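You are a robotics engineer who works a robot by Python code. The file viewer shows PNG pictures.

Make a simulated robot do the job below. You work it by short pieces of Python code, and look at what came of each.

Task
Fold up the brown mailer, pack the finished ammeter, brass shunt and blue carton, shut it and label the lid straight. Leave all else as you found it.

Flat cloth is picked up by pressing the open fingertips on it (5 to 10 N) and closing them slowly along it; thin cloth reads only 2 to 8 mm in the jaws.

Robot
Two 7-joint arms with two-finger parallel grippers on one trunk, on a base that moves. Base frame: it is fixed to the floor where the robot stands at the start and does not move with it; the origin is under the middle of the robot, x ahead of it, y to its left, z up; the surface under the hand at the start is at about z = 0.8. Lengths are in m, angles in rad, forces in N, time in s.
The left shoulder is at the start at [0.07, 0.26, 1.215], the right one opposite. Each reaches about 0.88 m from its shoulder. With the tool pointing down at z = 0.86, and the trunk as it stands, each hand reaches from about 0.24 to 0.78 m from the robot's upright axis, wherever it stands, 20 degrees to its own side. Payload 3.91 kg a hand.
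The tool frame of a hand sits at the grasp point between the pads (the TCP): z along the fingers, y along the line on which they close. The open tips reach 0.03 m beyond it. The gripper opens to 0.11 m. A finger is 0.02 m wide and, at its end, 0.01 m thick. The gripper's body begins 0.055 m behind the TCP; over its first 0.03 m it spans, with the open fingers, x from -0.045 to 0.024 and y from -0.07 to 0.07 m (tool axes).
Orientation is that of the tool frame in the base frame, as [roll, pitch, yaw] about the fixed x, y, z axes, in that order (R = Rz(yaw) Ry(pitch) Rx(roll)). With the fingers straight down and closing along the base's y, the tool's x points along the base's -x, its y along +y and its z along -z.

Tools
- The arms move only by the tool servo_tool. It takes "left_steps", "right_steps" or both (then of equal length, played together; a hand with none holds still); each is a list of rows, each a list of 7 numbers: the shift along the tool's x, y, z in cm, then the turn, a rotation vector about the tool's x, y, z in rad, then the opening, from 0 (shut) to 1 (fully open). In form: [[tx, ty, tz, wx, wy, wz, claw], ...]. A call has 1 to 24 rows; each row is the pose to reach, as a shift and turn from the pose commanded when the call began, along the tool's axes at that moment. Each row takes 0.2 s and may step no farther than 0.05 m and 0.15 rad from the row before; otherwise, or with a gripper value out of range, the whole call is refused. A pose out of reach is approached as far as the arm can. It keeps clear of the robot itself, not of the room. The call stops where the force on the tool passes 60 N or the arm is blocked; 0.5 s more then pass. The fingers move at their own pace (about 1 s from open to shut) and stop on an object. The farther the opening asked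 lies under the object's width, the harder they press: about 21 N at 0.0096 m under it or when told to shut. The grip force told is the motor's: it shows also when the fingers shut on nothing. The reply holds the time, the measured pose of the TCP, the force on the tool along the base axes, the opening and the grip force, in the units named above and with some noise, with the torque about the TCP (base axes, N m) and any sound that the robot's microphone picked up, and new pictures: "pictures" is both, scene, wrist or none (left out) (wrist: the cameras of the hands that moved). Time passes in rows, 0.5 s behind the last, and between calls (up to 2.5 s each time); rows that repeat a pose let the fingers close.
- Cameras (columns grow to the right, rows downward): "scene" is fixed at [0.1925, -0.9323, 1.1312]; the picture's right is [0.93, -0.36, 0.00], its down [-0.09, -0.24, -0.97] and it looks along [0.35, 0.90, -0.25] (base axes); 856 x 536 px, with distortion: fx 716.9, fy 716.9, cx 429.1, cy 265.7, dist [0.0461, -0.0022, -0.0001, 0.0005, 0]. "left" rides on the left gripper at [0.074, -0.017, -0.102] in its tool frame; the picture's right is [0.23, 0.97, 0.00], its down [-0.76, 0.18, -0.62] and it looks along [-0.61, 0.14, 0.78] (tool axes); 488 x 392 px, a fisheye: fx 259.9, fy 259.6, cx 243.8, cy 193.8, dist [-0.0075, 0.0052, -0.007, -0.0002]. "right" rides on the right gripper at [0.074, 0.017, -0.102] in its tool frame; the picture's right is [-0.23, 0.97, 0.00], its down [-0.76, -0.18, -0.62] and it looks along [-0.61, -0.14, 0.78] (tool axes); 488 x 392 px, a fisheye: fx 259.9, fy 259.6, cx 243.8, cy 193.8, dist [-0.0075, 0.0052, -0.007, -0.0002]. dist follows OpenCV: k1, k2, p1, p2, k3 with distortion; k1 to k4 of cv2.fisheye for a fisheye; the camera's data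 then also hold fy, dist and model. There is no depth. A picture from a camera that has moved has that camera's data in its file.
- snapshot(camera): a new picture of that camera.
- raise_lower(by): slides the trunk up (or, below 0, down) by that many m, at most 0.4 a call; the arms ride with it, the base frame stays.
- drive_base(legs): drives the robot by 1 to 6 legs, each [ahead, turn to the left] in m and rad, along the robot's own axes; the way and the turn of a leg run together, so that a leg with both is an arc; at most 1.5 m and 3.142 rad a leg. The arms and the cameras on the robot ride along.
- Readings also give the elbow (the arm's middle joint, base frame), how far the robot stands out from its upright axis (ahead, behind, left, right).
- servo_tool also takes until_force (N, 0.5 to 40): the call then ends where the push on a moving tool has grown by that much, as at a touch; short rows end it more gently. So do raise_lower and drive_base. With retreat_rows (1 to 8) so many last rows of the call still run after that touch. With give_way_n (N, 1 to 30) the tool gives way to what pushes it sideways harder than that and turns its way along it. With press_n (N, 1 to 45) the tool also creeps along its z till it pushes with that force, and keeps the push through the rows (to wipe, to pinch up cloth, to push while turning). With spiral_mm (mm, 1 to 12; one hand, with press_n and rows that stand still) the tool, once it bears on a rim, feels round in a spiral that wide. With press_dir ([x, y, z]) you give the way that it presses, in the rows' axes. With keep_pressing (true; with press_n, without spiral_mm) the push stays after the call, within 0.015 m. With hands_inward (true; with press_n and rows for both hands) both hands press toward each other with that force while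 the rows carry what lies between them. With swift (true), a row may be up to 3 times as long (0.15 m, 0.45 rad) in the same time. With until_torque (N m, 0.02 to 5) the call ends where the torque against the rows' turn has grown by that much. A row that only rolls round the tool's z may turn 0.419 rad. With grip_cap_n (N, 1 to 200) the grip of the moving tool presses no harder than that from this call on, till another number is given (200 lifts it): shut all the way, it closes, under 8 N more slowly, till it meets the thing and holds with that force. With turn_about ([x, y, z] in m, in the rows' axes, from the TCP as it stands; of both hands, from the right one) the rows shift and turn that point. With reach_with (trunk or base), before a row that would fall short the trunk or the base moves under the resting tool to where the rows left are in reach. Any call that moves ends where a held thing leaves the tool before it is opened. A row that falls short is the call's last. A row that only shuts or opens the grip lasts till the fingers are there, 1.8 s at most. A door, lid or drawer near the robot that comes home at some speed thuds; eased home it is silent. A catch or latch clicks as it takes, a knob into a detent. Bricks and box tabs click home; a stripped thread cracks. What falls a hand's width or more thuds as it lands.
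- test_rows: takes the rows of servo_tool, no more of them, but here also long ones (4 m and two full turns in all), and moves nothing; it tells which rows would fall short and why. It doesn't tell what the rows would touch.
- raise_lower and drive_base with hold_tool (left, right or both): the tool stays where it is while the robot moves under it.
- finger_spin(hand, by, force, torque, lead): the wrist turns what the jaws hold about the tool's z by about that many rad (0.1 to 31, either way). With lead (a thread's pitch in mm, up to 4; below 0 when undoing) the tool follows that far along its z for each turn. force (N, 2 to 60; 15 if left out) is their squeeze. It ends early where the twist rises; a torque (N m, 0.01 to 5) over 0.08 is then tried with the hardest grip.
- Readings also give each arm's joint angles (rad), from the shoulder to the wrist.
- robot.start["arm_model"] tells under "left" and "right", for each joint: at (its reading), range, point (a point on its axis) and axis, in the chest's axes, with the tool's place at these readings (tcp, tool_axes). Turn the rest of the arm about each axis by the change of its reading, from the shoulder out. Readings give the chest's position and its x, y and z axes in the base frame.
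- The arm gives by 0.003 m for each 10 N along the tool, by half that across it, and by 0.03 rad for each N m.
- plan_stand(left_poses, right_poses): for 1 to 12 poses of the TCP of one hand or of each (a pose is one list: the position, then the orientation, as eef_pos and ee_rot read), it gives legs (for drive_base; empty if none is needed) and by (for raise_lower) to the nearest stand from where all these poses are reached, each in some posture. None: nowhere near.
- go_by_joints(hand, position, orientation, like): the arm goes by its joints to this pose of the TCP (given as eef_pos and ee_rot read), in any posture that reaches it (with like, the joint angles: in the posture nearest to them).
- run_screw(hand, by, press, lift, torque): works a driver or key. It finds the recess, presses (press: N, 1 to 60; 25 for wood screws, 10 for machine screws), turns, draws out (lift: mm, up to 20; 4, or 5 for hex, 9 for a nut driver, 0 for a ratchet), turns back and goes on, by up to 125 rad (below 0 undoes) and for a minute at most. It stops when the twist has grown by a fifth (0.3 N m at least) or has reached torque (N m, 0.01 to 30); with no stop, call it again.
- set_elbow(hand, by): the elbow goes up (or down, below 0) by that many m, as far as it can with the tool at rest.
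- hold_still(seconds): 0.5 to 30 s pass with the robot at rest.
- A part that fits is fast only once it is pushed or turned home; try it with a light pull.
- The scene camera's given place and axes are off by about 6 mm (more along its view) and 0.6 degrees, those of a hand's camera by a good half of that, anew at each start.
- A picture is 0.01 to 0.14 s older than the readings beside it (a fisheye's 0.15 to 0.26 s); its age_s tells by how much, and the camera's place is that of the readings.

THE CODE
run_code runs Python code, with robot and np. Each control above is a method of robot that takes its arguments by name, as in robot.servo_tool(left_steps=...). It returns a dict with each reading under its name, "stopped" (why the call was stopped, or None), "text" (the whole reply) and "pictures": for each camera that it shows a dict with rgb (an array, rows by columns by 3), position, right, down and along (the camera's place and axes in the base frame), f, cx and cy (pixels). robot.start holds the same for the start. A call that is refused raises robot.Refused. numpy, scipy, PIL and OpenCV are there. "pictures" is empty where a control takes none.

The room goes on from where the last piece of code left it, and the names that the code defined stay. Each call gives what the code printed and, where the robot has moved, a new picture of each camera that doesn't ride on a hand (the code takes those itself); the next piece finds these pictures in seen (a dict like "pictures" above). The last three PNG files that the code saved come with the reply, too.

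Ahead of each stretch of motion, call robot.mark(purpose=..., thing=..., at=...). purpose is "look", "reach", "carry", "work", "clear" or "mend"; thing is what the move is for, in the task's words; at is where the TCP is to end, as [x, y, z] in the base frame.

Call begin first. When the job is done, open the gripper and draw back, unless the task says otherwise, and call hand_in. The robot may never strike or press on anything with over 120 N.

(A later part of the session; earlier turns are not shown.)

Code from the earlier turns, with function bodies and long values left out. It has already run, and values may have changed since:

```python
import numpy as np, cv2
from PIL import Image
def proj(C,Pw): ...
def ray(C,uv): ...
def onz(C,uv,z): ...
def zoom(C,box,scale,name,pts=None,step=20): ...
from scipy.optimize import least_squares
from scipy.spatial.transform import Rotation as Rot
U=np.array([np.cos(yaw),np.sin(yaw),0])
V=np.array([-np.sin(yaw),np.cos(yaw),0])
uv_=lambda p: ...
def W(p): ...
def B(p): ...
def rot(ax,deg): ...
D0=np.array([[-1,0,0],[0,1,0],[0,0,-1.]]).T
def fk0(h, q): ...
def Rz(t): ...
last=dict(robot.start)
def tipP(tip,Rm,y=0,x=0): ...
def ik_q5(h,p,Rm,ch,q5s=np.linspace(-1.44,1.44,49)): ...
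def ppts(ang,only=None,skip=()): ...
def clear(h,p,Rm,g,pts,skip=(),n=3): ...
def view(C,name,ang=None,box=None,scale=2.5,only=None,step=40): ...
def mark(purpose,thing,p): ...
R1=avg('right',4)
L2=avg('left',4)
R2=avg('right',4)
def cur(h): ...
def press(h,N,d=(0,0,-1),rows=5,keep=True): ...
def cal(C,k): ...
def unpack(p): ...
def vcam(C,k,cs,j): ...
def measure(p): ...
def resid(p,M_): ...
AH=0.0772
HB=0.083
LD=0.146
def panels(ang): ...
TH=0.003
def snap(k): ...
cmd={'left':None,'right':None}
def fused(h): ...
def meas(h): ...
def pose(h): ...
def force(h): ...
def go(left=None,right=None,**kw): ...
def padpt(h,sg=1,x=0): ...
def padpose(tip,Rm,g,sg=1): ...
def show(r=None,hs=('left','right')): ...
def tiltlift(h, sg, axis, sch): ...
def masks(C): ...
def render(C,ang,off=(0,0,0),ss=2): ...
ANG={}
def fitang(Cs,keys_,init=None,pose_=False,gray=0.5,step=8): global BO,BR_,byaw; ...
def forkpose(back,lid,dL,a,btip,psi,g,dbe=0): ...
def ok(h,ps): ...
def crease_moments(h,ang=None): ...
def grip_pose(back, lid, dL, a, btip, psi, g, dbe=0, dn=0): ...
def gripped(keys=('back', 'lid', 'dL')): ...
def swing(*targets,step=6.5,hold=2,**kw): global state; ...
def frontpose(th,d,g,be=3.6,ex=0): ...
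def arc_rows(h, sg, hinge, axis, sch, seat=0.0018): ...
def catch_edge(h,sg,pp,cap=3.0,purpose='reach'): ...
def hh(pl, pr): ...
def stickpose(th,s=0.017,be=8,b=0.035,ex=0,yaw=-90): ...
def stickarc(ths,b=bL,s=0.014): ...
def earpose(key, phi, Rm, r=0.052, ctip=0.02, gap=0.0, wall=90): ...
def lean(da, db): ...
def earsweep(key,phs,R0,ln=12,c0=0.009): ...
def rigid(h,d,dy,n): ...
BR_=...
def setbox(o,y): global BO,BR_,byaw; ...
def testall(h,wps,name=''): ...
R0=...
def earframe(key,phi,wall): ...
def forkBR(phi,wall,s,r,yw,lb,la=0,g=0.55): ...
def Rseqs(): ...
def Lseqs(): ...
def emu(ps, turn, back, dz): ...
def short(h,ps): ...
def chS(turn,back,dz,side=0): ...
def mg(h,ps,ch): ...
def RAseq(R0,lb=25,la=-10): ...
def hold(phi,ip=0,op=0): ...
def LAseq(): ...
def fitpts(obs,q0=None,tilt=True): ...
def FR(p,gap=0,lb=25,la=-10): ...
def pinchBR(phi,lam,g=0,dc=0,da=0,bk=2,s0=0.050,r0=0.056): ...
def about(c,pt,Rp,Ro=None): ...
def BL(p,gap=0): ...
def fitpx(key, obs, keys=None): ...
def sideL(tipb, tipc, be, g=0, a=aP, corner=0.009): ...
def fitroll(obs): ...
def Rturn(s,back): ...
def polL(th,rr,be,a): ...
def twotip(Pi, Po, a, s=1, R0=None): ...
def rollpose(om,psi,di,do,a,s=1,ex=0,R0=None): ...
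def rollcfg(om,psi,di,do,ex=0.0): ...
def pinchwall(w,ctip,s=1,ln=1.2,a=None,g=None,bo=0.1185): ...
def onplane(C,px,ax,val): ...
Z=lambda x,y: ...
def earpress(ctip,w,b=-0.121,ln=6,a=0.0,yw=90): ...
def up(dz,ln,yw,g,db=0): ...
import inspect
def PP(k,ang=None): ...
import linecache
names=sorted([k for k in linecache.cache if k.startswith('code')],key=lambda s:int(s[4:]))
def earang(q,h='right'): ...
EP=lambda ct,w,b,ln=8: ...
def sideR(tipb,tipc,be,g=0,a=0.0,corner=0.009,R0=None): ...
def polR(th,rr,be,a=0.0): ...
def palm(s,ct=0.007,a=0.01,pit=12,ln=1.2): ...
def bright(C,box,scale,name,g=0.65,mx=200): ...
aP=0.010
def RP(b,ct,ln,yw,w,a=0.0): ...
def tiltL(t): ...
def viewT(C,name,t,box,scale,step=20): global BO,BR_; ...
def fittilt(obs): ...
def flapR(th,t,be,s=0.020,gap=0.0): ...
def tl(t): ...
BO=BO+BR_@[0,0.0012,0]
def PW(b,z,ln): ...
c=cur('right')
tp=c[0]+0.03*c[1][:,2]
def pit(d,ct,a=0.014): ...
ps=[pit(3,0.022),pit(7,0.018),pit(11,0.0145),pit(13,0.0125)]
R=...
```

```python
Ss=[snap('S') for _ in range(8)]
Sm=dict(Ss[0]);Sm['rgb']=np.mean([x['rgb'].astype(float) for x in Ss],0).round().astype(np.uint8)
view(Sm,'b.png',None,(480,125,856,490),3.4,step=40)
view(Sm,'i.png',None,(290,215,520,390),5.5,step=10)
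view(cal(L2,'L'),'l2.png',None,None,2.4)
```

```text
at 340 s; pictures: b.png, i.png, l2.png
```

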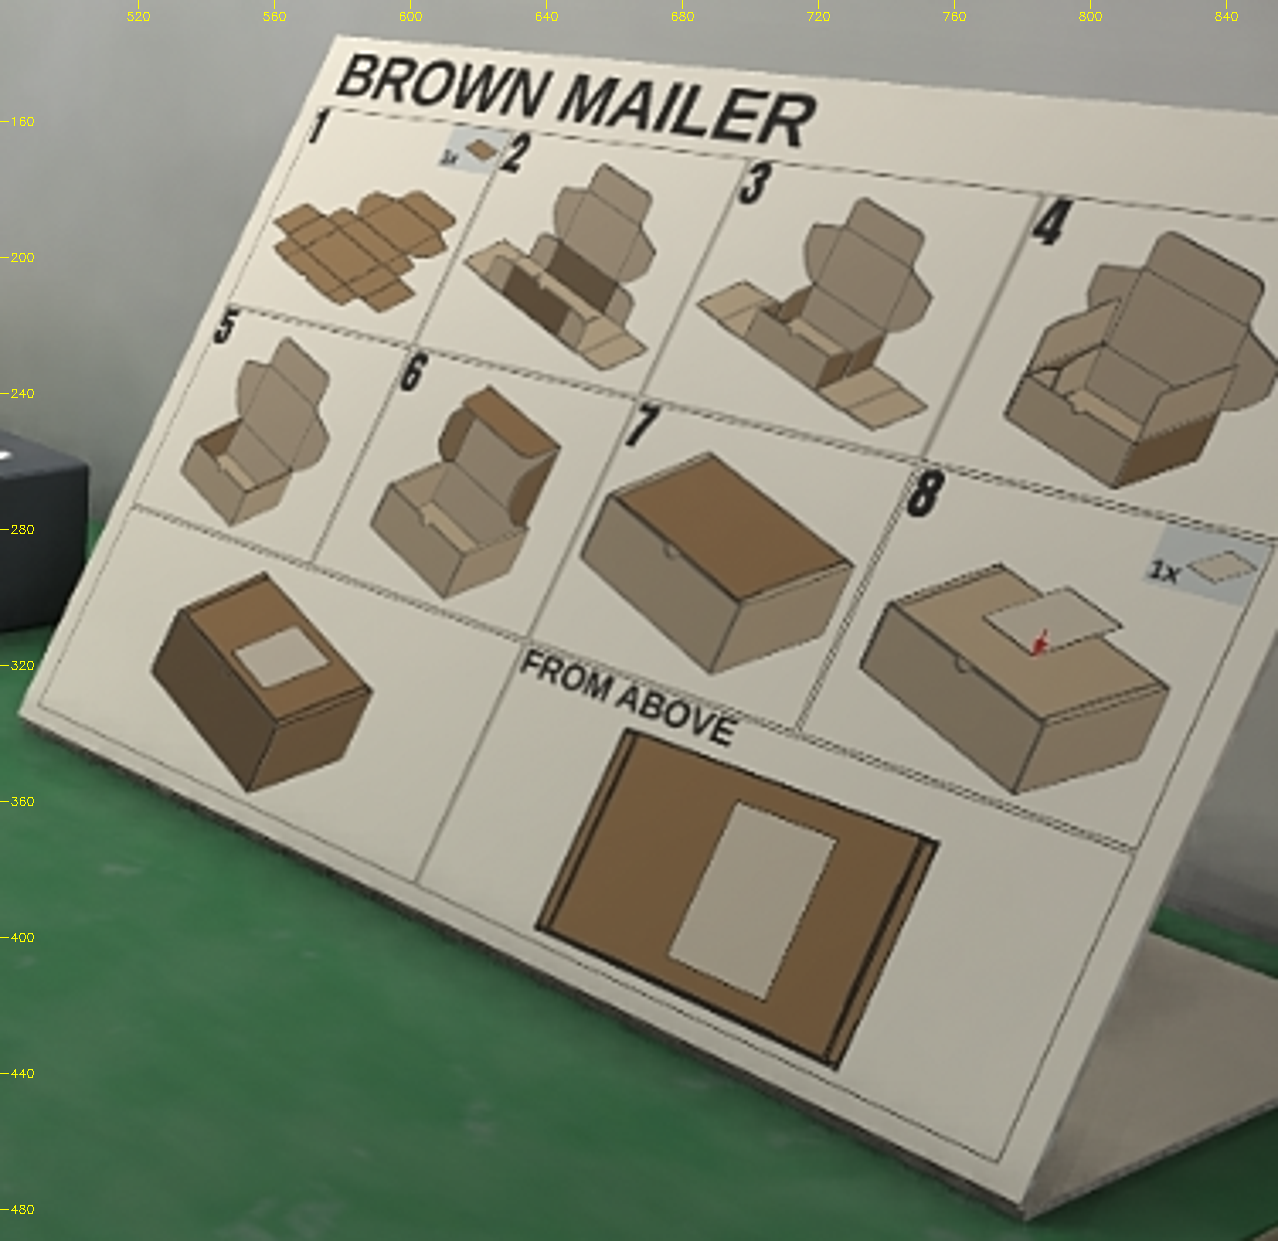

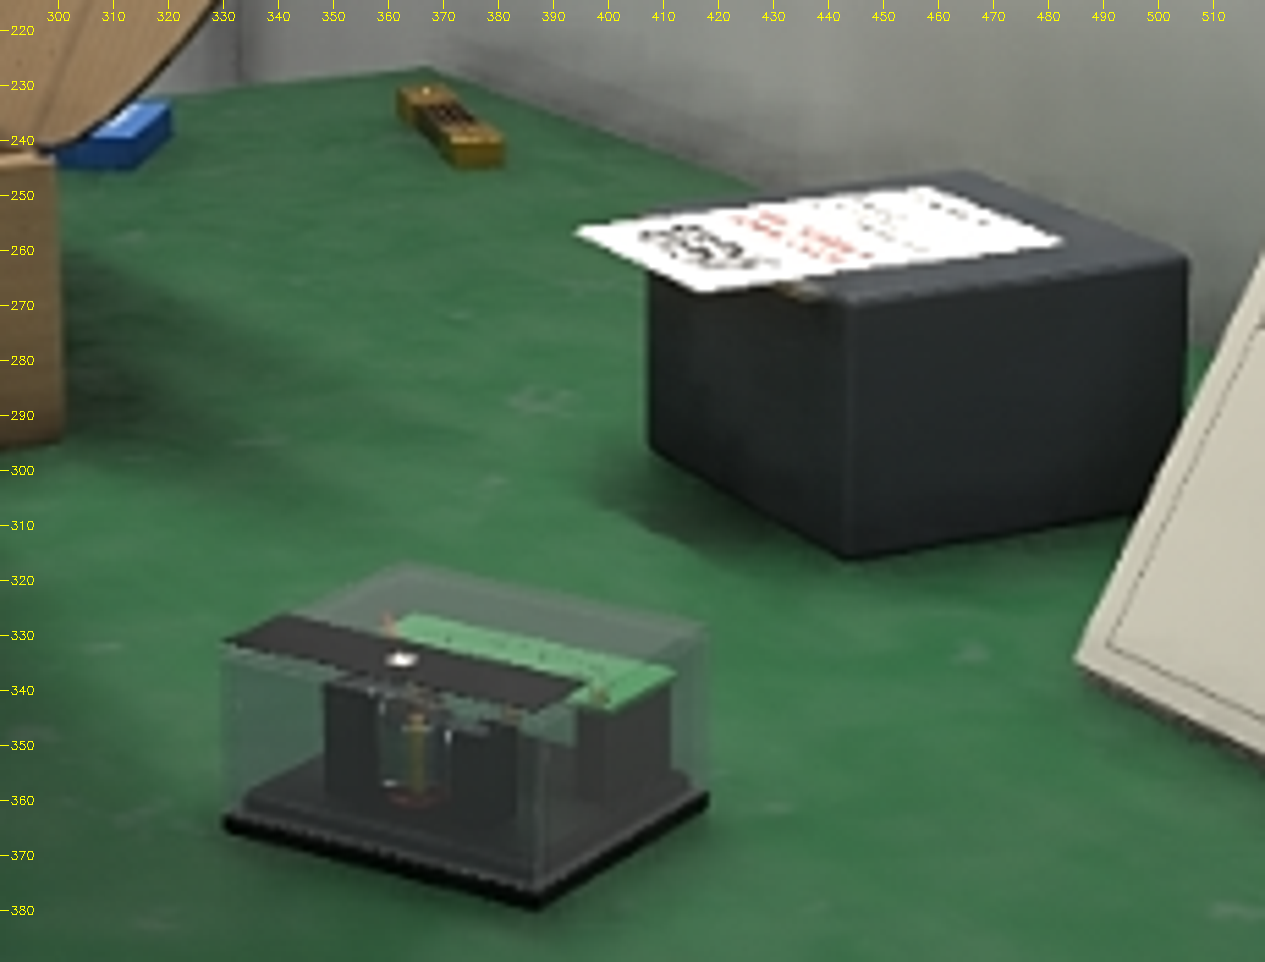

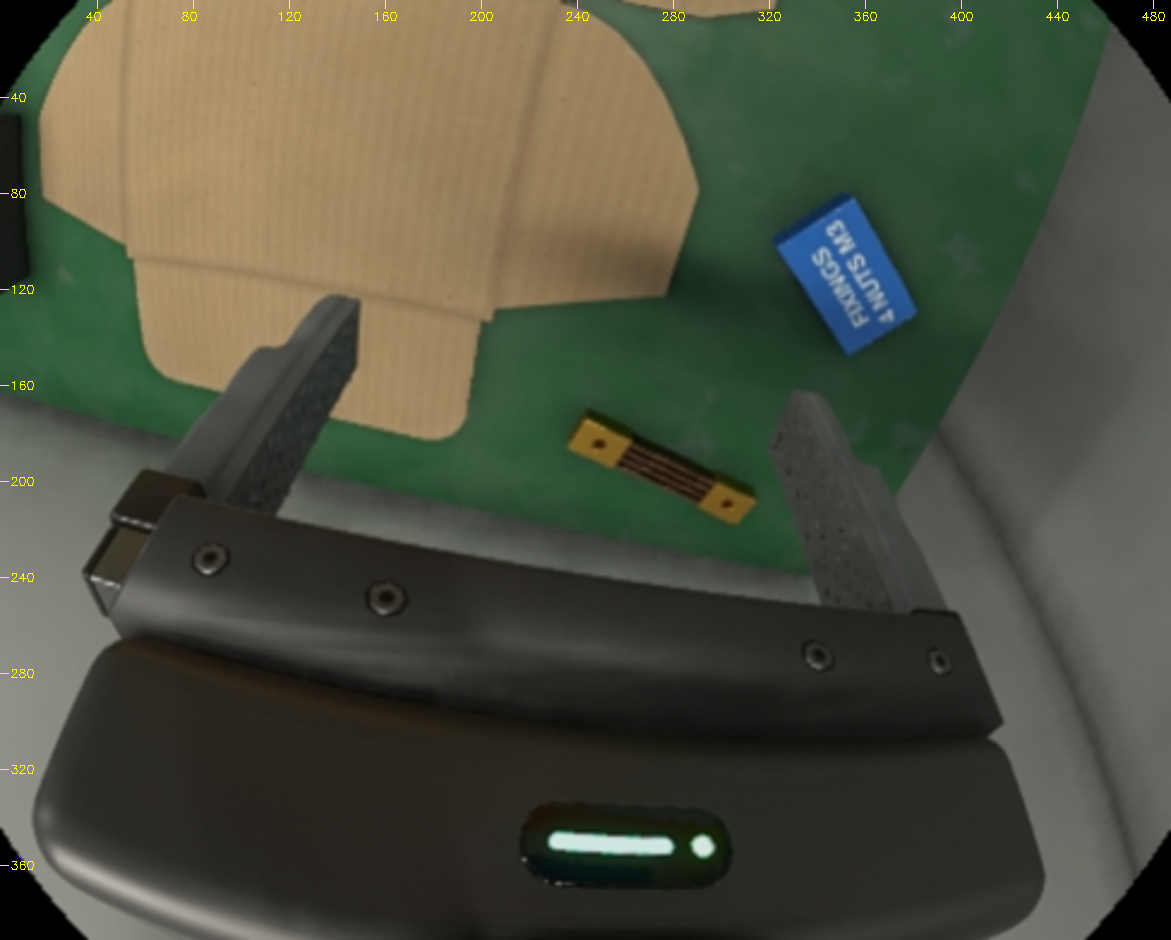

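```python
Zp=lambda p,o,s:np.array([o[0]+(p[0]+.5)/s-.5,o[1]+(p[1]+.5)/s-.5])
und=lambda ps:np.array([(lambda d:[d@Sm['right']/(d@Sm['along']),d@Sm['down']/(d@Sm['along'])])(ray(Sm,Zp(p,(480,125),3.4))) for p in ps],np.float32)
Hh=cv2.getPerspectiveTransform(und([(625,729),(940,842),(835,1071),(535,927)]),np.float32([[-.1183,.0787],[.1183,.0787],[.1183,-.0787],[-.1183,-.0787]]))
print('label on board (right, up):',cv2.perspectiveTransform(und([(738,800),(837,839),(765,1002),(668,957)])[None],Hh)[0].round(4))
L2c=cal(L2,'L')
def fitbox(obs,x0):
    # x: centre x,y, yaw, length, width, height ; obs: (camera,(sx,sy,top),pixel)
    def pt(x,k): return np.array([x[0],x[1],0.8])+Rz(x[2])@np.array([k[0]*x[3]/2,k[1]*x[4]/2,k[2]*x[5]])
    f=lambda x:np.concatenate([proj(C,pt(x,k)[None])[0]-px for C,k,px in obs])
    so=least_squares(f,x0);print(so.x.round(4),'yaw',np.degrees(so.x[2]).round(1),'uv',uv_(np.r_[so.x[:2],0.8]).round(3),'res',so.fun.round(1));return so.x
l2=lambda p:Zp(p,(0,0),2.4);si=lambda p:Zp(p,(290,215),5.5)
for nm,pp,z in(('carton',[(777,243),(851,199),(918,311),(850,354)],.815),('shunt',[(587,416),(568,445),(737,524),(756,501)],.812)):
    print(nm,[onz(L2c,l2(p),z)[:2].round(4).tolist() for p in pp])
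for nm,pp,z in(('carton top',[(133,138),(170,101)],.815),('carton bot',[(133,169),(172,128)],.8),('shunt top',[(455,146),(503,142),(398,90),(440,86)],.812),('shunt bot',[(456,168),(504,165)],.8),('amm bot',[(224,828),(540,911),(709,803)],.8),('disp bot',[(648,447),(848,561),(1150,511)],.8)):
    print(nm,[onz(Sm,si(p),z)[:2].round(4).tolist() for p in pp])
```

```text
label on board (right, up): [[-0.0159  0.0591]
 [ 0.058   0.0579]
 [ 0.0595 -0.0579]
 [-0.0148 -0.0579]]
carton [[0.5108, 0.5297], [0.4785, 0.5475], [0.5046, 0.6043], [0.5391, 0.5876]]
shunt [[0.6259, 0.4939], [0.6458, 0.4921], [0.6542, 0.5959], [0.6355, 0.5962]]
carton top [[0.5083, 0.5214], [0.5368, 0.5847]]
carton bot [[0.5107, 0.5348], [0.5414, 0.6037]]
shunt top [[0.6225, 0.481], [0.6417, 0.4819], [0.6314, 0.5907], [0.6497, 0.593]]
shunt bot [[0.6272, 0.4959], [0.6461, 0.4948]]
amm bot [[0.388, -0.1242], [0.439, -0.1916], [0.4929, -0.1473]]
disp bot [[0.5724, 0.1192], [0.5872, 0.0013], [0.6828, 0.0136]]
at 340 s; pictures: none, as the robot has not moved
```

```python
CT=fitbox([(L2c,(-1,-1,1),l2((777,243))),(L2c,(-1,1,1),l2((851,199))),(L2c,(1,1,1),l2((918,311))),(L2c,(1,-1,1),l2((850,354))),(L2c,(-1,-1,0),l2((774,236))),(L2c,(-1,1,0),l2((845,193))),
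           (Sm,(-1,-1,1),si((133,138))),(Sm,(1,-1,1),si((170,101))),(Sm,(-1,-1,0),si((133,169))),(Sm,(1,-1,0),si((172,128)))],[.508,.567,1.13,.064,.038,.018])
SH=fitbox([(L2c,(-1,1,1),l2((587,416))),(L2c,(-1,-1,1),l2((568,445))),(L2c,(1,-1,1),l2((737,524))),(L2c,(1,1,1),l2((756,501))),
           (Sm,(-1,1,1),si((455,146))),(Sm,(-1,-1,1),si((503,142))),(Sm,(1,1,1),si((398,90))),(Sm,(1,-1,1),si((440,86))),(Sm,(-1,1,0),si((456,168))),(Sm,(-1,-1,0),si((504,165)))],[.64,.545,1.48,.1,.02,.012])
AM=fitbox([(Sm,(-1,1,0),si((223,829))),(Sm,(-1,-1,0),si((540,912))),(Sm,(1,-1,0),si((710,804))),(Sm,(-1,1,1),si((220,641))),(Sm,(-1,-1,1),si((542,712))),(Sm,(1,-1,1),si((710,625))),(Sm,(1,1,1),si((402,562)))],[.44,-.135,.68,.07,.084,.04])
DP=fitbox([(Sm,(-1,1,0),si((648,447))),(Sm,(-1,-1,0),si((848,562))),(Sm,(-1,-1,1),si((848,297))),(Sm,(1,-1,1),si((1188,257))),(Sm,(1,1,1),si((970,169))),(Sm,(-1,1,1),si((645,215)))],[.63,.06,.13,.11,.11,.065])
for z in(DP[5],DP[5]+0.002): print([onz(Sm,si(p),0.8+z)[:2].round(4).tolist() for p in[(575,231),(700,292),(1064,240),(925,186)]])
for n_ in('R0','R1','R2'):
    print(n_,globals()[n_]['position'].round(3),globals()[n_]['along'].round(2))
view(cal(R2,'R'),'a.png',None,None,2.4);view(cal(R1,'R'),'b.png',None,None,2.4);view(cal(R0,'R'),'c.png',None,None,2.4)
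```

```text
[0.5085 0.5689 1.1145 0.0636 0.0374 0.0123] yaw 63.9 uv [0.597 0.475 0.8  ] res [ 1.3  0.7  0.4 -0.7 -0.5  0.4  0.4 -0.3  0.1  0.1 -0.8 -0.9  0.3  0.1
  0.7  0.7  0.5  0.2  0.5  1.4]
[0.6403 0.5449 1.4912 0.1038 0.0189 0.011 ] yaw 85.4 uv [0.723 0.43  0.8  ] res [-0.2  0.1  0.4 -0.5  0.1 -0.7  0.8 -0.5  0.2 -0.9  0.3 -0.6  0.7 -0.2
  1.4  0.1  0.1  0.2  0.1  0.2]
[ 0.4401 -0.1372  0.6641  0.0669  0.0838  0.0432] yaw 38.0 uv [ 0.411 -0.209  0.8  ] res [ 0.2  0.   0.3 -0.5 -0.   0.5 -0.2  0.3 -0.3  0.4  0.1 -0.3 -0.1 -0.4]
[0.6328 0.067  0.1347 0.1081 0.1159 0.0715] yaw 7.7 uv [ 0.635 -0.04   0.8  ] res [-0.1  0.4 -0.4 -0.4  0.1  0.6  0.3 -0.4 -0.3  0.7  0.4 -0.9]
[[0.5439, 0.1], [0.5533, 0.0235], [0.6689, 0.0442], [0.6592, 0.1194]]
[[0.5413, 0.092], [0.5506, 0.0162], [0.6654, 0.0367], [0.6557, 0.1114]]
Traceback (most recent call last):
  File "code158", line 9, in <module>
    print(n_,globals()[n_]['position'].round(3),globals()[n_]['along'].round(2))
             ~~~~~~~~~~~~~^^^^^^^^^^^^
IndexError: only integers, slices (`:`), ellipsis (`...`), numpy.newaxis (`None`) and integer or boolean arrays are valid indices
at 340 s; pictures: none, as the robot has not moved
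```

```python
cams={k:v for k,v in globals().items() if isinstance(v,dict) and 'rgb' in v and 'position' in v}
for k,v in cams.items(): print(k,np.round(v['position'],3),np.round(v['along'],2))
def drawbox(C,im,x,f,col=(255,0,0)):
    P=np.array([np.array([x[0],x[1],0.8])+Rz(x[2])@np.array([i*x[3]/2,j*x[4]/2,k*x[5]]) for k in(0,1) for i,j in((-1,-1),(1,-1),(1,1),(-1,1))])
    for i,j in[(0,1),(1,2),(2,3),(3,0),(4,5),(5,6),(6,7),(7,4),(0,4),(1,5),(2,6),(3,7)]:
        Q=proj(C,P[i]+(P[j]-P[i])*np.linspace(0,1,8)[:,None])
        if np.isfinite(Q).all() and np.abs(Q).max()<3000: cv2.polylines(im,[np.array([f(*q) for q in Q],np.int32)],False,col,1,cv2.LINE_AA)
def viewB(C,name,xs,box=None,scale=2.4,step=40):
    box=box or (0,0,C['rgb'].shape[1],C['rgb'].shape[0]);im=zoom(C,box,scale,name,step=step);ov=im.copy()
    f=lambda u,v:(int(round((u+0.5-box[0])*scale)),int(round((v+0.5-box[1])*scale)))
    for x in xs: drawbox(C,ov,x,f)
    Image.fromarray(cv2.addWeighted(im,0.4,ov,0.6,0)).save(name)
viewB(cal(R2,'R'),'a.png',[AM,DP]);viewB(cal(R1,'R'),'b.png',[AM,DP]);viewB(bright(R,0,0,0),'c.png',[AM],(0,170,90,290),8,10)
```

```text
L [0.207 0.359 0.923] [ 0.7   0.31 -0.65]
R [0.248 0.17  0.92 ] [ 0.78  0.03 -0.63]
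S0 [ 0.192 -0.932  1.131] [ 0.35  0.9  -0.25]
L0 [0.302 0.5   1.15 ] [ 0.61  0.14 -0.78]
Sa [ 0.196 -0.93   1.132] [ 0.36  0.9  -0.25]
La [0.301 0.501 1.15 ] [ 0.61  0.14 -0.78]
Ra [0.383 0.008 1.107] [ 0.61 -0.14 -0.78]
L1 [0.17  0.56  1.217] [ 0.55  0.29 -0.78]
R1 [0.367 0.104 1.177] [ 0.62  0.01 -0.78]
L2 [0.471 0.444 1.061] [ 0.58  0.19 -0.79]
R2 [0.183 0.127 0.948] [ 0.79  0.58 -0.21]
Sx [ 0.192 -0.932  1.131] [ 0.35  0.9  -0.25]
L3 [0.469 0.442 0.937] [ 0.58  0.19 -0.79]
L4 [0.468 0.43  0.958] [ 0.58  0.19 -0.79]
R4 [0.182 0.127 0.861] [ 0.79  0.59 -0.19]
L5 [0.467 0.434 0.939] [ 0.58  0.2  -0.79]
C [0.469 0.445 1.062] [ 0.58  0.19 -0.79]
C0 [0.383 0.01  1.107] [ 0.61 -0.14 -0.78]
D [ 0.075  0.017 -0.101] [-0.61 -0.14  0.78]
T2 [ 0.074  0.017 -0.102] [-0.61 -0.14  0.78]
L6 [0.452 0.517 0.963] [ 0.69 -0.4  -0.61]
R6 [0.183 0.129 0.861] [ 0.79  0.58 -0.18]
L7 [0.444 0.554 0.964] [ 0.7  -0.46 -0.55]
R7 [0.183 0.13  0.86 ] [ 0.79  0.58 -0.18]
S7 [ 0.205 -0.923  1.13 ] [ 0.35  0.9  -0.25]
L8 [0.176 0.298 0.954] [ 0.29 -0.57 -0.77]
R8 [0.3  0.18 0.93] [ 0.57  0.31 -0.76]
S8 [ 0.205 -0.923  1.13 ] [ 0.35  0.9  -0.25]
L8b [0.331 0.524 0.891] [ 0.8  -0.53  0.29]
S [ 0.205 -0.923  1.13 ] [ 0.35  0.9  -0.25]
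ov [0.469 0.445 1.062] [ 0.58  0.19 -0.79]
C1 [0.168 0.56  1.219] [ 0.55  0.29 -0.78]
C2 [0.469 0.445 1.062] [ 0.58  0.19 -0.79]
Sm [ 0.205 -0.923  1.13 ] [ 0.35  0.9  -0.25]
L2c [0.469 0.445 1.062] [ 0.58  0.19 -0.79]
at 340 s; pictures: a.png, b.png, c.png
```

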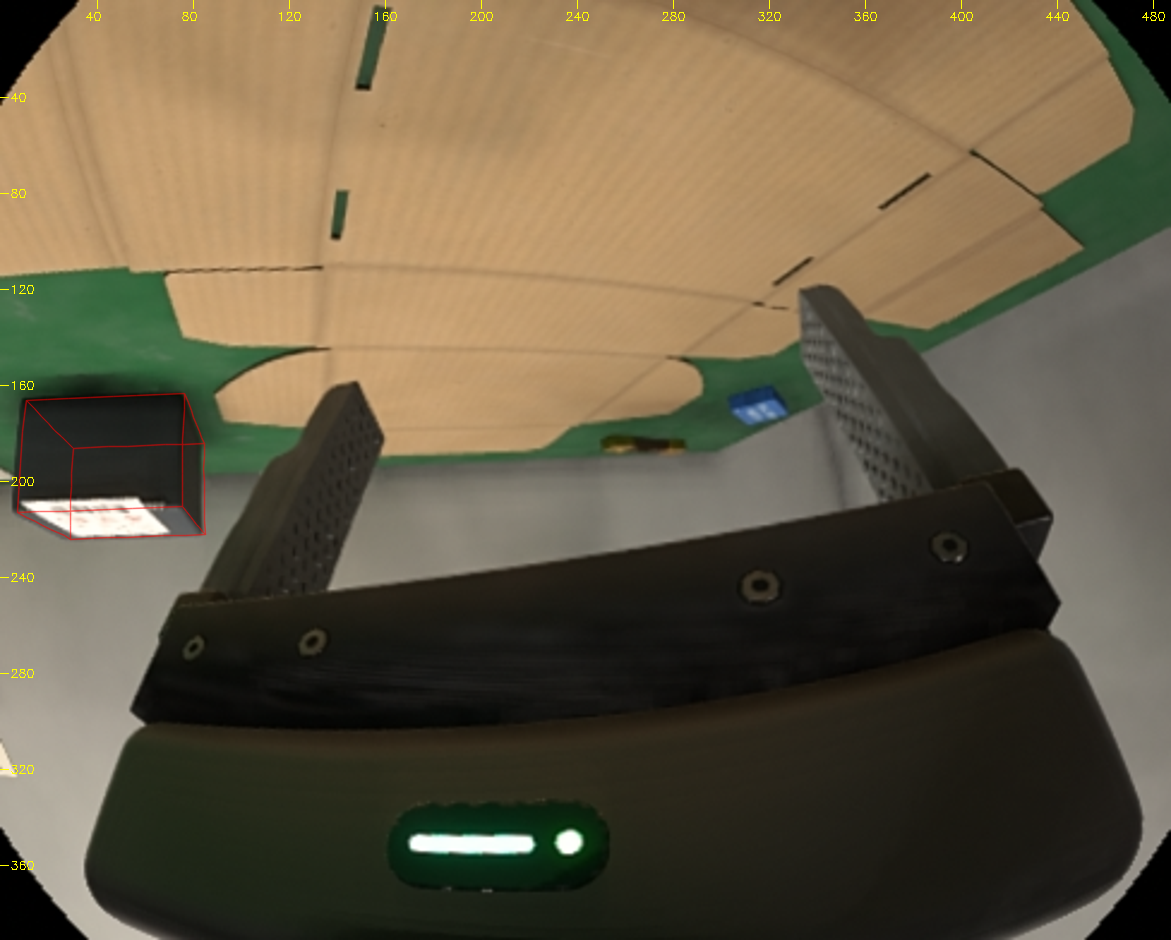

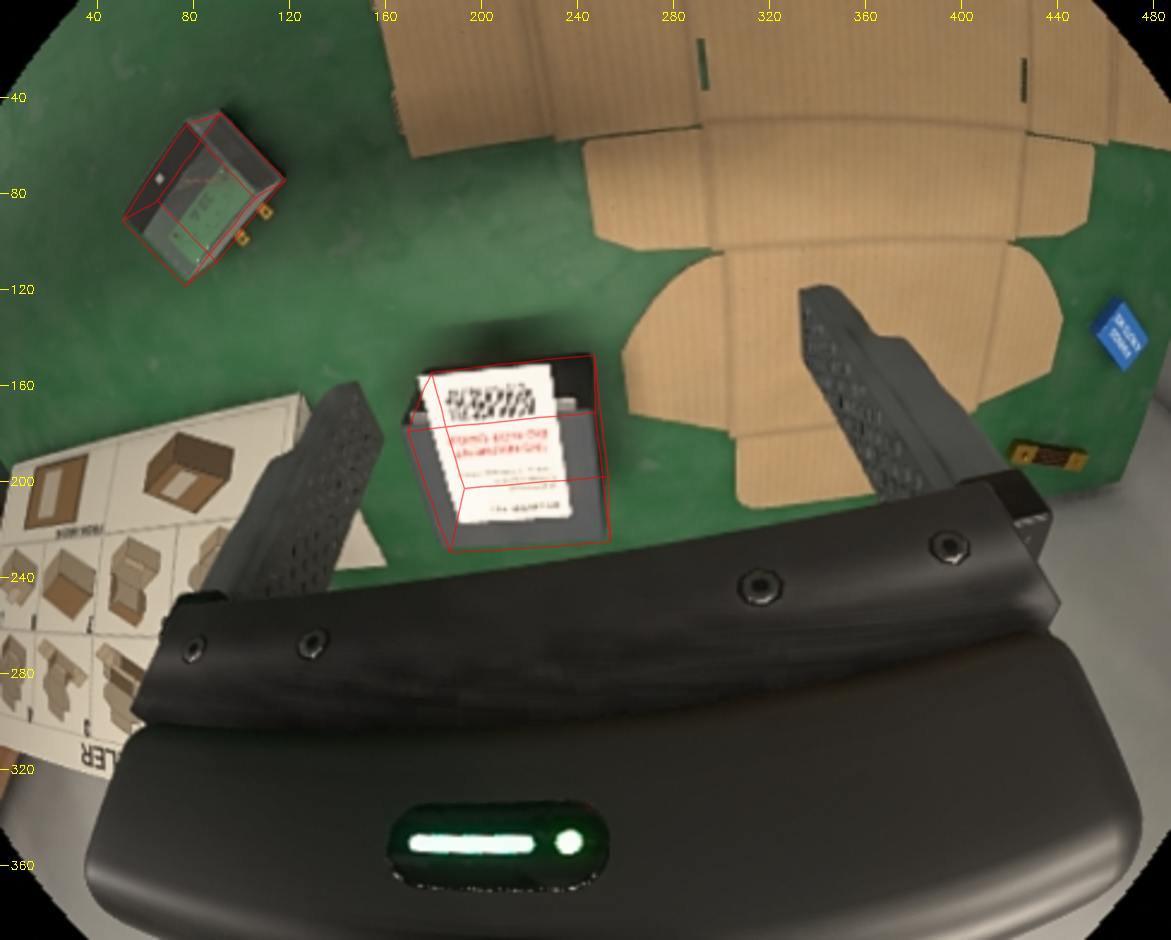

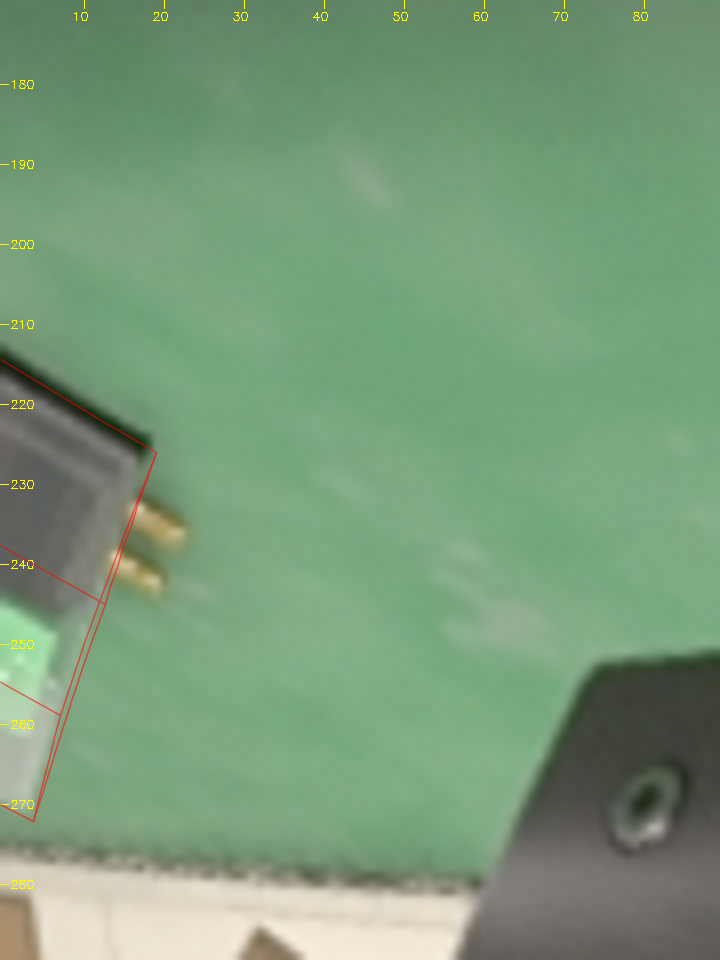

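```python
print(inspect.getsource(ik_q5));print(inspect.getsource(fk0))
print(robot.start['stands out'],robot.start['chest position'],robot.start['trunk travel left (down, up)'],last['trunk travel left (down, up)'])
for h in('left','right'):
    pp,RR,P_,axs=fk0(h,np.array(last[h+'_joint angles']));print(h,np.round(P_,3).tolist(),pp.round(3))
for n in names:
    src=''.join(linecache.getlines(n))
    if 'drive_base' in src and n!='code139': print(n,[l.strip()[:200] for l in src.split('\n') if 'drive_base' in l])
def Bw(p): return B(np.array(p,float))
def graspR(yaw,ln=0,side=0,tx=0):
    # closing direction = world yaw; camera on the left (side=+1) or right (-1) of it; body leaning back along the closing direction by ln, and toward the camera by tx
    d=BR_.T@np.array([np.cos(yaw),np.sin(yaw),0]);z=np.array([0,0,-1.]);x=side*np.cross([0,0,1],d);Rm=np.c_[x,np.cross(z,x),z]
    Rm=Rot.from_rotvec(-np.radians(ln)*np.cross([0,0,1],d)).as_matrix()@Rm
    return Rm@Rot.from_rotvec([0,-np.radians(tx),0]).as_matrix()
for side in(1,-1):
    Rm=graspR(SH[2]-np.pi/2,12,side);p=tipP(Bw([SH[0],SH[1],0.804]),Rm)
    print(side,Rm.round(2).tolist(),robot.plan_stand(left_poses=[[*map(float,W(p)),*map(float,Rot.from_matrix(BR_@Rm).as_euler('xyz'))]]))
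```

```text
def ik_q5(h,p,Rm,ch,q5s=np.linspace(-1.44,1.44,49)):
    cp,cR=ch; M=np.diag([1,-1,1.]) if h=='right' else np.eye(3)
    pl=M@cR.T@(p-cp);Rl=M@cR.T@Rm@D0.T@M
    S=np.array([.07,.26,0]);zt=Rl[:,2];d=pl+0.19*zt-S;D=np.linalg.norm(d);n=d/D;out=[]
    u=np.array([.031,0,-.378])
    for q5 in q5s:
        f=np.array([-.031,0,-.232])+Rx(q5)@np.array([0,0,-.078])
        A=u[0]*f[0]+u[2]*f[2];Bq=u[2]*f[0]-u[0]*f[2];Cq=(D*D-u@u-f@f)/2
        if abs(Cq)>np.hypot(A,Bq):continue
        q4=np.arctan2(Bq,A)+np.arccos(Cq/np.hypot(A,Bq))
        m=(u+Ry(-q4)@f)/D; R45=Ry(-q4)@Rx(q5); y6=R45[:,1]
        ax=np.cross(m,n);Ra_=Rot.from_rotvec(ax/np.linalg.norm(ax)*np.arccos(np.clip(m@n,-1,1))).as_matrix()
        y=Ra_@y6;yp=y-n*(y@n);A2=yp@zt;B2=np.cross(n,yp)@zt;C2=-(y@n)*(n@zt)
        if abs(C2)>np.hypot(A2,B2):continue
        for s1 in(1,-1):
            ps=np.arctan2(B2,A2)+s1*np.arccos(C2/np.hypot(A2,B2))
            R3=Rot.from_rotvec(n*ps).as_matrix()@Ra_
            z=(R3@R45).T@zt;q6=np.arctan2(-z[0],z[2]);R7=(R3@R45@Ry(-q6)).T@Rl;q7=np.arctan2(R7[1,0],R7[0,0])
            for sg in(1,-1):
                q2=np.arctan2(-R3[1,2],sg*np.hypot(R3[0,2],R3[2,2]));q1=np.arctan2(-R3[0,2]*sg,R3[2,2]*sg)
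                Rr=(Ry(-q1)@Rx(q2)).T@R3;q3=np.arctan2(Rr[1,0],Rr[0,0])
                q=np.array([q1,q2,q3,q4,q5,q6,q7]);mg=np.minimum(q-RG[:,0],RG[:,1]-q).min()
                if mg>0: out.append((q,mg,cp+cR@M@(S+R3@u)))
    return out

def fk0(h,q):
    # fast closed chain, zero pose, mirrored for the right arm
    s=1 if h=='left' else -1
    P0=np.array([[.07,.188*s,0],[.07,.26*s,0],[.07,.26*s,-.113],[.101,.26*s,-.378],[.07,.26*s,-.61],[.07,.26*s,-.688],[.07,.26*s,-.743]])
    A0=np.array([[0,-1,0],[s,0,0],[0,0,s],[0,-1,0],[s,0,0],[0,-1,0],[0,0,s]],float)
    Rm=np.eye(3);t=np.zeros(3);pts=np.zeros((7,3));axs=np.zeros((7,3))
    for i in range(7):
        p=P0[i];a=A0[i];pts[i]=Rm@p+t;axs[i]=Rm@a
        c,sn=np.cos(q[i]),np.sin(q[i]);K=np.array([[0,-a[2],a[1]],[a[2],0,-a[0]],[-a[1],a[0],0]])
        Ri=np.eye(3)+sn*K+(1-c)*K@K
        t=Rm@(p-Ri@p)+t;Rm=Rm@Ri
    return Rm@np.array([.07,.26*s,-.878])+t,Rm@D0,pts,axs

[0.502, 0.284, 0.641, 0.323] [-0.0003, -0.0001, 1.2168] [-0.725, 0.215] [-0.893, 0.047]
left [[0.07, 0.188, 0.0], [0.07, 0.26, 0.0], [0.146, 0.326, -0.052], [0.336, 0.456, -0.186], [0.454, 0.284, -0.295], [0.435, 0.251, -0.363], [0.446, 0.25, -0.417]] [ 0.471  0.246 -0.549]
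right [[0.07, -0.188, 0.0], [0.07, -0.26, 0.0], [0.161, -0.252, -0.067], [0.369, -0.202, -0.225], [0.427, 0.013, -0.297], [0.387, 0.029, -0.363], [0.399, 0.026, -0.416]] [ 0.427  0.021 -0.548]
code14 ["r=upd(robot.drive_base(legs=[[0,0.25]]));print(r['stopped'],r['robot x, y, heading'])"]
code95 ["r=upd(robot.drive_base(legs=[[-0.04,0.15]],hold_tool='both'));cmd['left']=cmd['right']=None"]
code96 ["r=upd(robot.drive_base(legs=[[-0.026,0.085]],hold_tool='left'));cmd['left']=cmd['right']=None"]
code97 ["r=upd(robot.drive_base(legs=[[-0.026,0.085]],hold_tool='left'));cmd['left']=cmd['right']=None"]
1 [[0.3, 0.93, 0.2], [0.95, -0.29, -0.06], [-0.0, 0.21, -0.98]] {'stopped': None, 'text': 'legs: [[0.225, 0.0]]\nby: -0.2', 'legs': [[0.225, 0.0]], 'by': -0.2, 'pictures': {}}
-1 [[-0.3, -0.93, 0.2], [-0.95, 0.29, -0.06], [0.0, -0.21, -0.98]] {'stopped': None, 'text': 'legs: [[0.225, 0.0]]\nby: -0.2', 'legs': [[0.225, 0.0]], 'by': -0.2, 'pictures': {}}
at 340 s; pictures: scene
```

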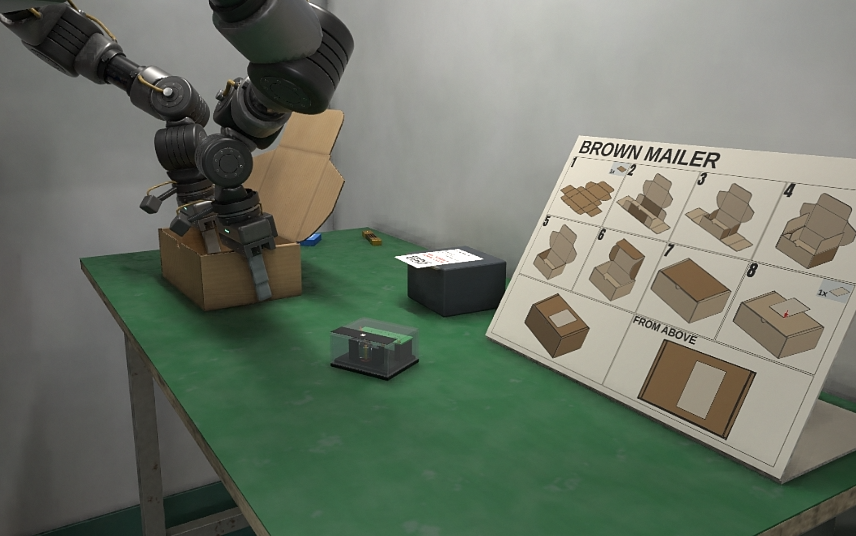

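```python
def chest_at(u,v,hd,z):
    p=u*np.array(U)[:2]+v*np.array(V)[:2];y0=np.arctan2(U[1],U[0]);return np.array([p[0],p[1],z]),Rz(y0+np.radians(hd))
def bestq(h,q,ch,vmax=0.68):
    o=[x for x in ik_q5(h,W(q[0]),BR_@q[1],ch) if x[2]@V<vmax and x[2][2]>0.93 and x[0][1]<1.7]
    return max(o,key=lambda x:x[1]) if o else None
def shuntpose(side,ln=11,tx=0,dz=0,g=0.3):
    Rm=graspR(SH[2]-np.pi/2,ln,side,tx);return (tipP(Bw([SH[0],SH[1],0.805+dz]),Rm),Rm,g)
for (u,v,hd) in[(-0.043,-0.006,13),(-0.043,-0.006,0),(-0.043,-0.006,-15),(-0.043,-0.006,-30),(0,0,0),(0,0,-15),(0,0,-30),(0,0.1,0),(0,0.17,0)]:
    o=[]
    for z in(1.1,1.17,1.22,1.28,1.33):
        ch=chest_at(u,v,hd,z);row=[]
        for side in(1,-1):
            b_=bestq('left',shuntpose(side),ch);row.append('%.2f'%b_[1] if b_ else ' -  ')
        o.append('/'.join(row))
    print((u,v,hd),o)
```

```text
(-0.043, -0.006, 13) [' -  / -  ', ' -  / -  ', ' -  / -  ', ' -  / -  ', ' -  / -  ']
(-0.043, -0.006, 0) ['0.40/0.40', ' -  / -  ', ' -  / -  ', ' -  / -  ', ' -  / -  ']
(-0.043, -0.006, -15) ['0.34/0.33', '0.47/0.47', '0.58/0.58', '0.52/0.52', ' -  / -  ']
(-0.043, -0.006, -30) ['0.45/0.45', '0.45/0.40', '0.57/0.41', '0.69/0.63', '0.66/0.66']
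(0, 0, 0) ['0.37/0.37', '0.52/0.52', '0.57/0.57', '0.31/0.31', ' -  / -  ']
(0, 0, -15) ['0.40/0.40', '0.45/0.39', '0.51/0.39', '0.62/0.62', '0.69/0.69']
(0, 0, -30) ['0.51/0.51', '0.45/0.45', '0.57/0.40', '0.69/0.45', '0.81/0.64']
(0, 0.1, 0) ['0.39/0.33', '0.45/0.43', '0.58/0.58', '0.55/0.55', '0.22/0.22']
(0, 0.17, 0) ['0.39/0.37', '0.45/0.39', '0.51/0.51', '0.52/0.52', '0.39/0.39']
at 340 s; pictures: none, as the robot has not moved
```

```python
HC=np.array([AH,0,HB+TH/2]);print(HC,LD)
sd=lambda al:np.array([-np.sin(np.radians(al)),0,np.cos(np.radians(al))]);rd=lambda al:np.array([-np.cos(np.radians(al)),0,-np.sin(np.radians(al))])
def frame(x,z): z=np.array(z,float);x=np.array(x,float);x=x-z*(x@z);x/=np.linalg.norm(x);return np.c_[x,np.cross(z,x),z]
def flappose(sg,al,ph,g=0.0,st=0.092,rp=0.056,off=0.0):
    t=np.radians(ph);f=sg*np.cos(t)*np.array([0,1,0])+np.sin(t)*rd(al);n=-sg*np.sin(t)*np.array([0,1,0])+np.cos(t)*rd(al)
    Rm=frame(f,-sd(al));return (tipP(HC+st*sd(al)+[0,sg*0.107,0]+rp*f+off*n,Rm),Rm,g)
def tuckpt(al,ph,t,b=0): return HC+LD*sd(al)+t*sd(al+ph)+[0,b,0]
def pitched(tip,pit,g,cam=-1,ln=0):
    Rm=rot('a',ln)@frame([0,cam,0],-sd(pit));return (tipP(tip,Rm),Rm,g)
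def seqR(a1=40):
    return [flappose(-1,-3,0,0.5,st=0.15),flappose(-1,0,0),flappose(-1,0,92),flappose(-1,a1,92),flappose(-1,a1,92,st=0.17),pitched(tuckpt(a1,0,0.095,-0.045),a1,0.3),pitched(tuckpt(a1,0,0.058,-0.045),a1,0),pitched(tuckpt(36,30,0.058,-0.045),66,0),pitched(tuckpt(36,70,0.058,-0.045)+0.012*rd(66),66,0.25),pitched(tuckpt(52,106,0.055,-0.045)+0.025*rd(50),50,0.45)]
def seqL(a1=40):
    Rm=frame([-1,0,0],-sd(10))
    return [flappose(1,-3,0,0.5,st=0.15),flappose(1,0,0),flappose(1,0,92),flappose(1,a1,92),flappose(1,a1,92,st=0.15),(tipP(HC+0.11*sd(45)+[0,0.05,0.005],Rm),Rm,0),(tipP(HC+0.12*sd(90)+[0,0.05,0.003],Rm),Rm,0)]
res=[]
for (u,v) in[(-0.043,-0.006),(-0.134,0.035),(-0.19,0.06),(-0.245,0.085),(-0.30,0.11)]:
  for hd in(0,12,24,36):
    for z in(1.25,1.33,1.42):
        ch=chest_at(u,v,hd,z)
        mR=[(lambda b_:b_[1] if b_ else -1)(bestq('right',q,ch)) for q in seqR()];mL=[(lambda b_:b_[1] if b_ else -1)(bestq('left',q,ch)) for q in seqL()]
        res.append((min(mR+mL),u,v,hd,z,np.round(mR,2).tolist(),np.round(mL,2).tolist()))
for x in sorted(res,reverse=True)[:14]: print(np.round(x[0],2),x[1:])
for x in res:
    if x[1]==-0.043 and x[3] in(12,24): print(x[1:])
```

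```text
[0.0772 0.     0.0845] 0.146
0.09 (-0.245, 0.085, 12, 1.33, [0.24, 0.33, 0.21, 0.41, 0.21, 0.16, 0.2, 0.09, 0.13, 0.33], [0.28, 0.33, 0.33, 0.67, 0.46, 0.35, 0.35])
0.06 (-0.19, 0.06, 0, 1.42, [0.1, 0.13, 0.06, 0.46, 0.37, 0.15, 0.27, 0.23, 0.18, 0.27], [0.35, 0.44, 0.39, 0.6, 0.38, 0.27, 0.36])
0.06 (-0.134, 0.035, 0, 1.42, [0.1, 0.13, 0.09, 0.41, 0.26, 0.06, 0.17, 0.11, 0.11, 0.19], [0.38, 0.45, 0.33, 0.47, 0.26, 0.18, 0.31])
0.05 (-0.245, 0.085, 0, 1.33, [0.09, 0.12, 0.05, 0.46, 0.26, 0.07, 0.17, 0.25, 0.29, 0.4], [0.24, 0.33, 0.37, 0.56, 0.35, 0.23, 0.25])
0.03 (-0.245, 0.085, 0, 1.25, [0.08, 0.11, 0.03, 0.31, 0.17, 0.1, 0.11, 0.14, 0.18, 0.3], [0.16, 0.27, 0.33, 0.31, 0.15, 0.17, 0.12])
0.03 (-0.19, 0.06, 12, 1.42, [0.37, 0.4, 0.18, 0.55, 0.26, 0.03, 0.15, 0.1, 0.15, 0.4], [0.27, 0.4, 0.42, 0.76, 0.54, 0.39, 0.45])
-1 (-0.043, -0.006, 36, 1.42, [0.39, 0.41, 0.41, 0.03, -1.0, -1.0, -1.0, -1.0, -1.0, -1.0], [0.22, 0.28, 0.37, 0.68, 0.47, 0.4, 0.46])
-1 (-0.043, -0.006, 36, 1.33, [0.39, 0.39, 0.39, -1.0, -1.0, -1.0, -1.0, -1.0, -1.0, -1.0], [0.25, 0.33, 0.39, 0.47, 0.26, 0.31, 0.33])
-1 (-0.043, -0.006, 36, 1.25, [0.36, 0.32, 0.32, -1.0, -1.0, -1.0, -1.0, -1.0, -1.0, -1.0], [0.24, 0.33, 0.39, 0.31, 0.12, 0.24, 0.21])
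-1 (-0.043, -0.006, 24, 1.42, [0.44, 0.44, 0.38, 0.12, -1.0, -1.0, -1.0, -1.0, -1.0, 0.05], [0.39, 0.44, 0.42, 0.53, 0.33, 0.31, 0.42])
-1 (-0.043, -0.006, 24, 1.33, [0.44, 0.43, 0.45, -1.0, -1.0, -1.0, -1.0, -1.0, -1.0, -1.0], [0.34, 0.39, 0.33, 0.3, 0.1, 0.15, 0.18])
-1 (-0.043, -0.006, 24, 1.25, [0.45, 0.44, 0.47, -1.0, -1.0, -1.0, -1.0, -1.0, -1.0, -1.0], [0.33, 0.39, 0.28, 0.12, -1.0, 0.06, 0.02])
-1 (-0.043, -0.006, 12, 1.42, [0.4, 0.39, 0.2, 0.23, -1.0, -1.0, -1.0, -1.0, -1.0, 0.16], [0.39, 0.45, 0.33, 0.41, 0.2, 0.17, 0.33])
-1 (-0.043, -0.006, 12, 1.33, [0.41, 0.4, 0.26, 0.0, -1.0, -1.0, -1.0, -1.0, -1.0, -1.0], [0.33, 0.39, 0.21, 0.16, -1.0, -1.0, 0.01])
(-0.043, -0.006, 12, 1.25, [0.42, 0.41, 0.29, -1.0, -1.0, -1.0, -1.0, -1.0, -1.0, -1.0], [0.29, 0.33, 0.16, -1.0, -1.0, -1.0, -1.0])
(-0.043, -0.006, 12, 1.33, [0.41, 0.4, 0.26, 0.0, -1.0, -1.0, -1.0, -1.0, -1.0, -1.0], [0.33, 0.39, 0.21, 0.16, -1.0, -1.0, 0.01])
(-0.043, -0.006, 12, 1.42, [0.4, 0.39, 0.2, 0.23, -1.0, -1.0, -1.0, -1.0, -1.0, 0.16], [0.39, 0.45, 0.33, 0.41, 0.2, 0.17, 0.33])
(-0.043, -0.006, 24, 1.25, [0.45, 0.44, 0.47, -1.0, -1.0, -1.0, -1.0, -1.0, -1.0, -1.0], [0.33, 0.39, 0.28, 0.12, -1.0, 0.06, 0.02])
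(-0.043, -0.006, 24, 1.33, [0.44, 0.43, 0.45, -1.0, -1.0, -1.0, -1.0, -1.0, -1.0, -1.0], [0.34, 0.39, 0.33, 0.3, 0.1, 0.15, 0.18])
(-0.043, -0.006, 24, 1.42, [0.44, 0.44, 0.38, 0.12, -1.0, -1.0, -1.0, -1.0, -1.0, 0.05], [0.39, 0.44, 0.42, 0.53, 0.33, 0.31, 0.42])
at 340 s; pictures: none, as the robot has not moved
```

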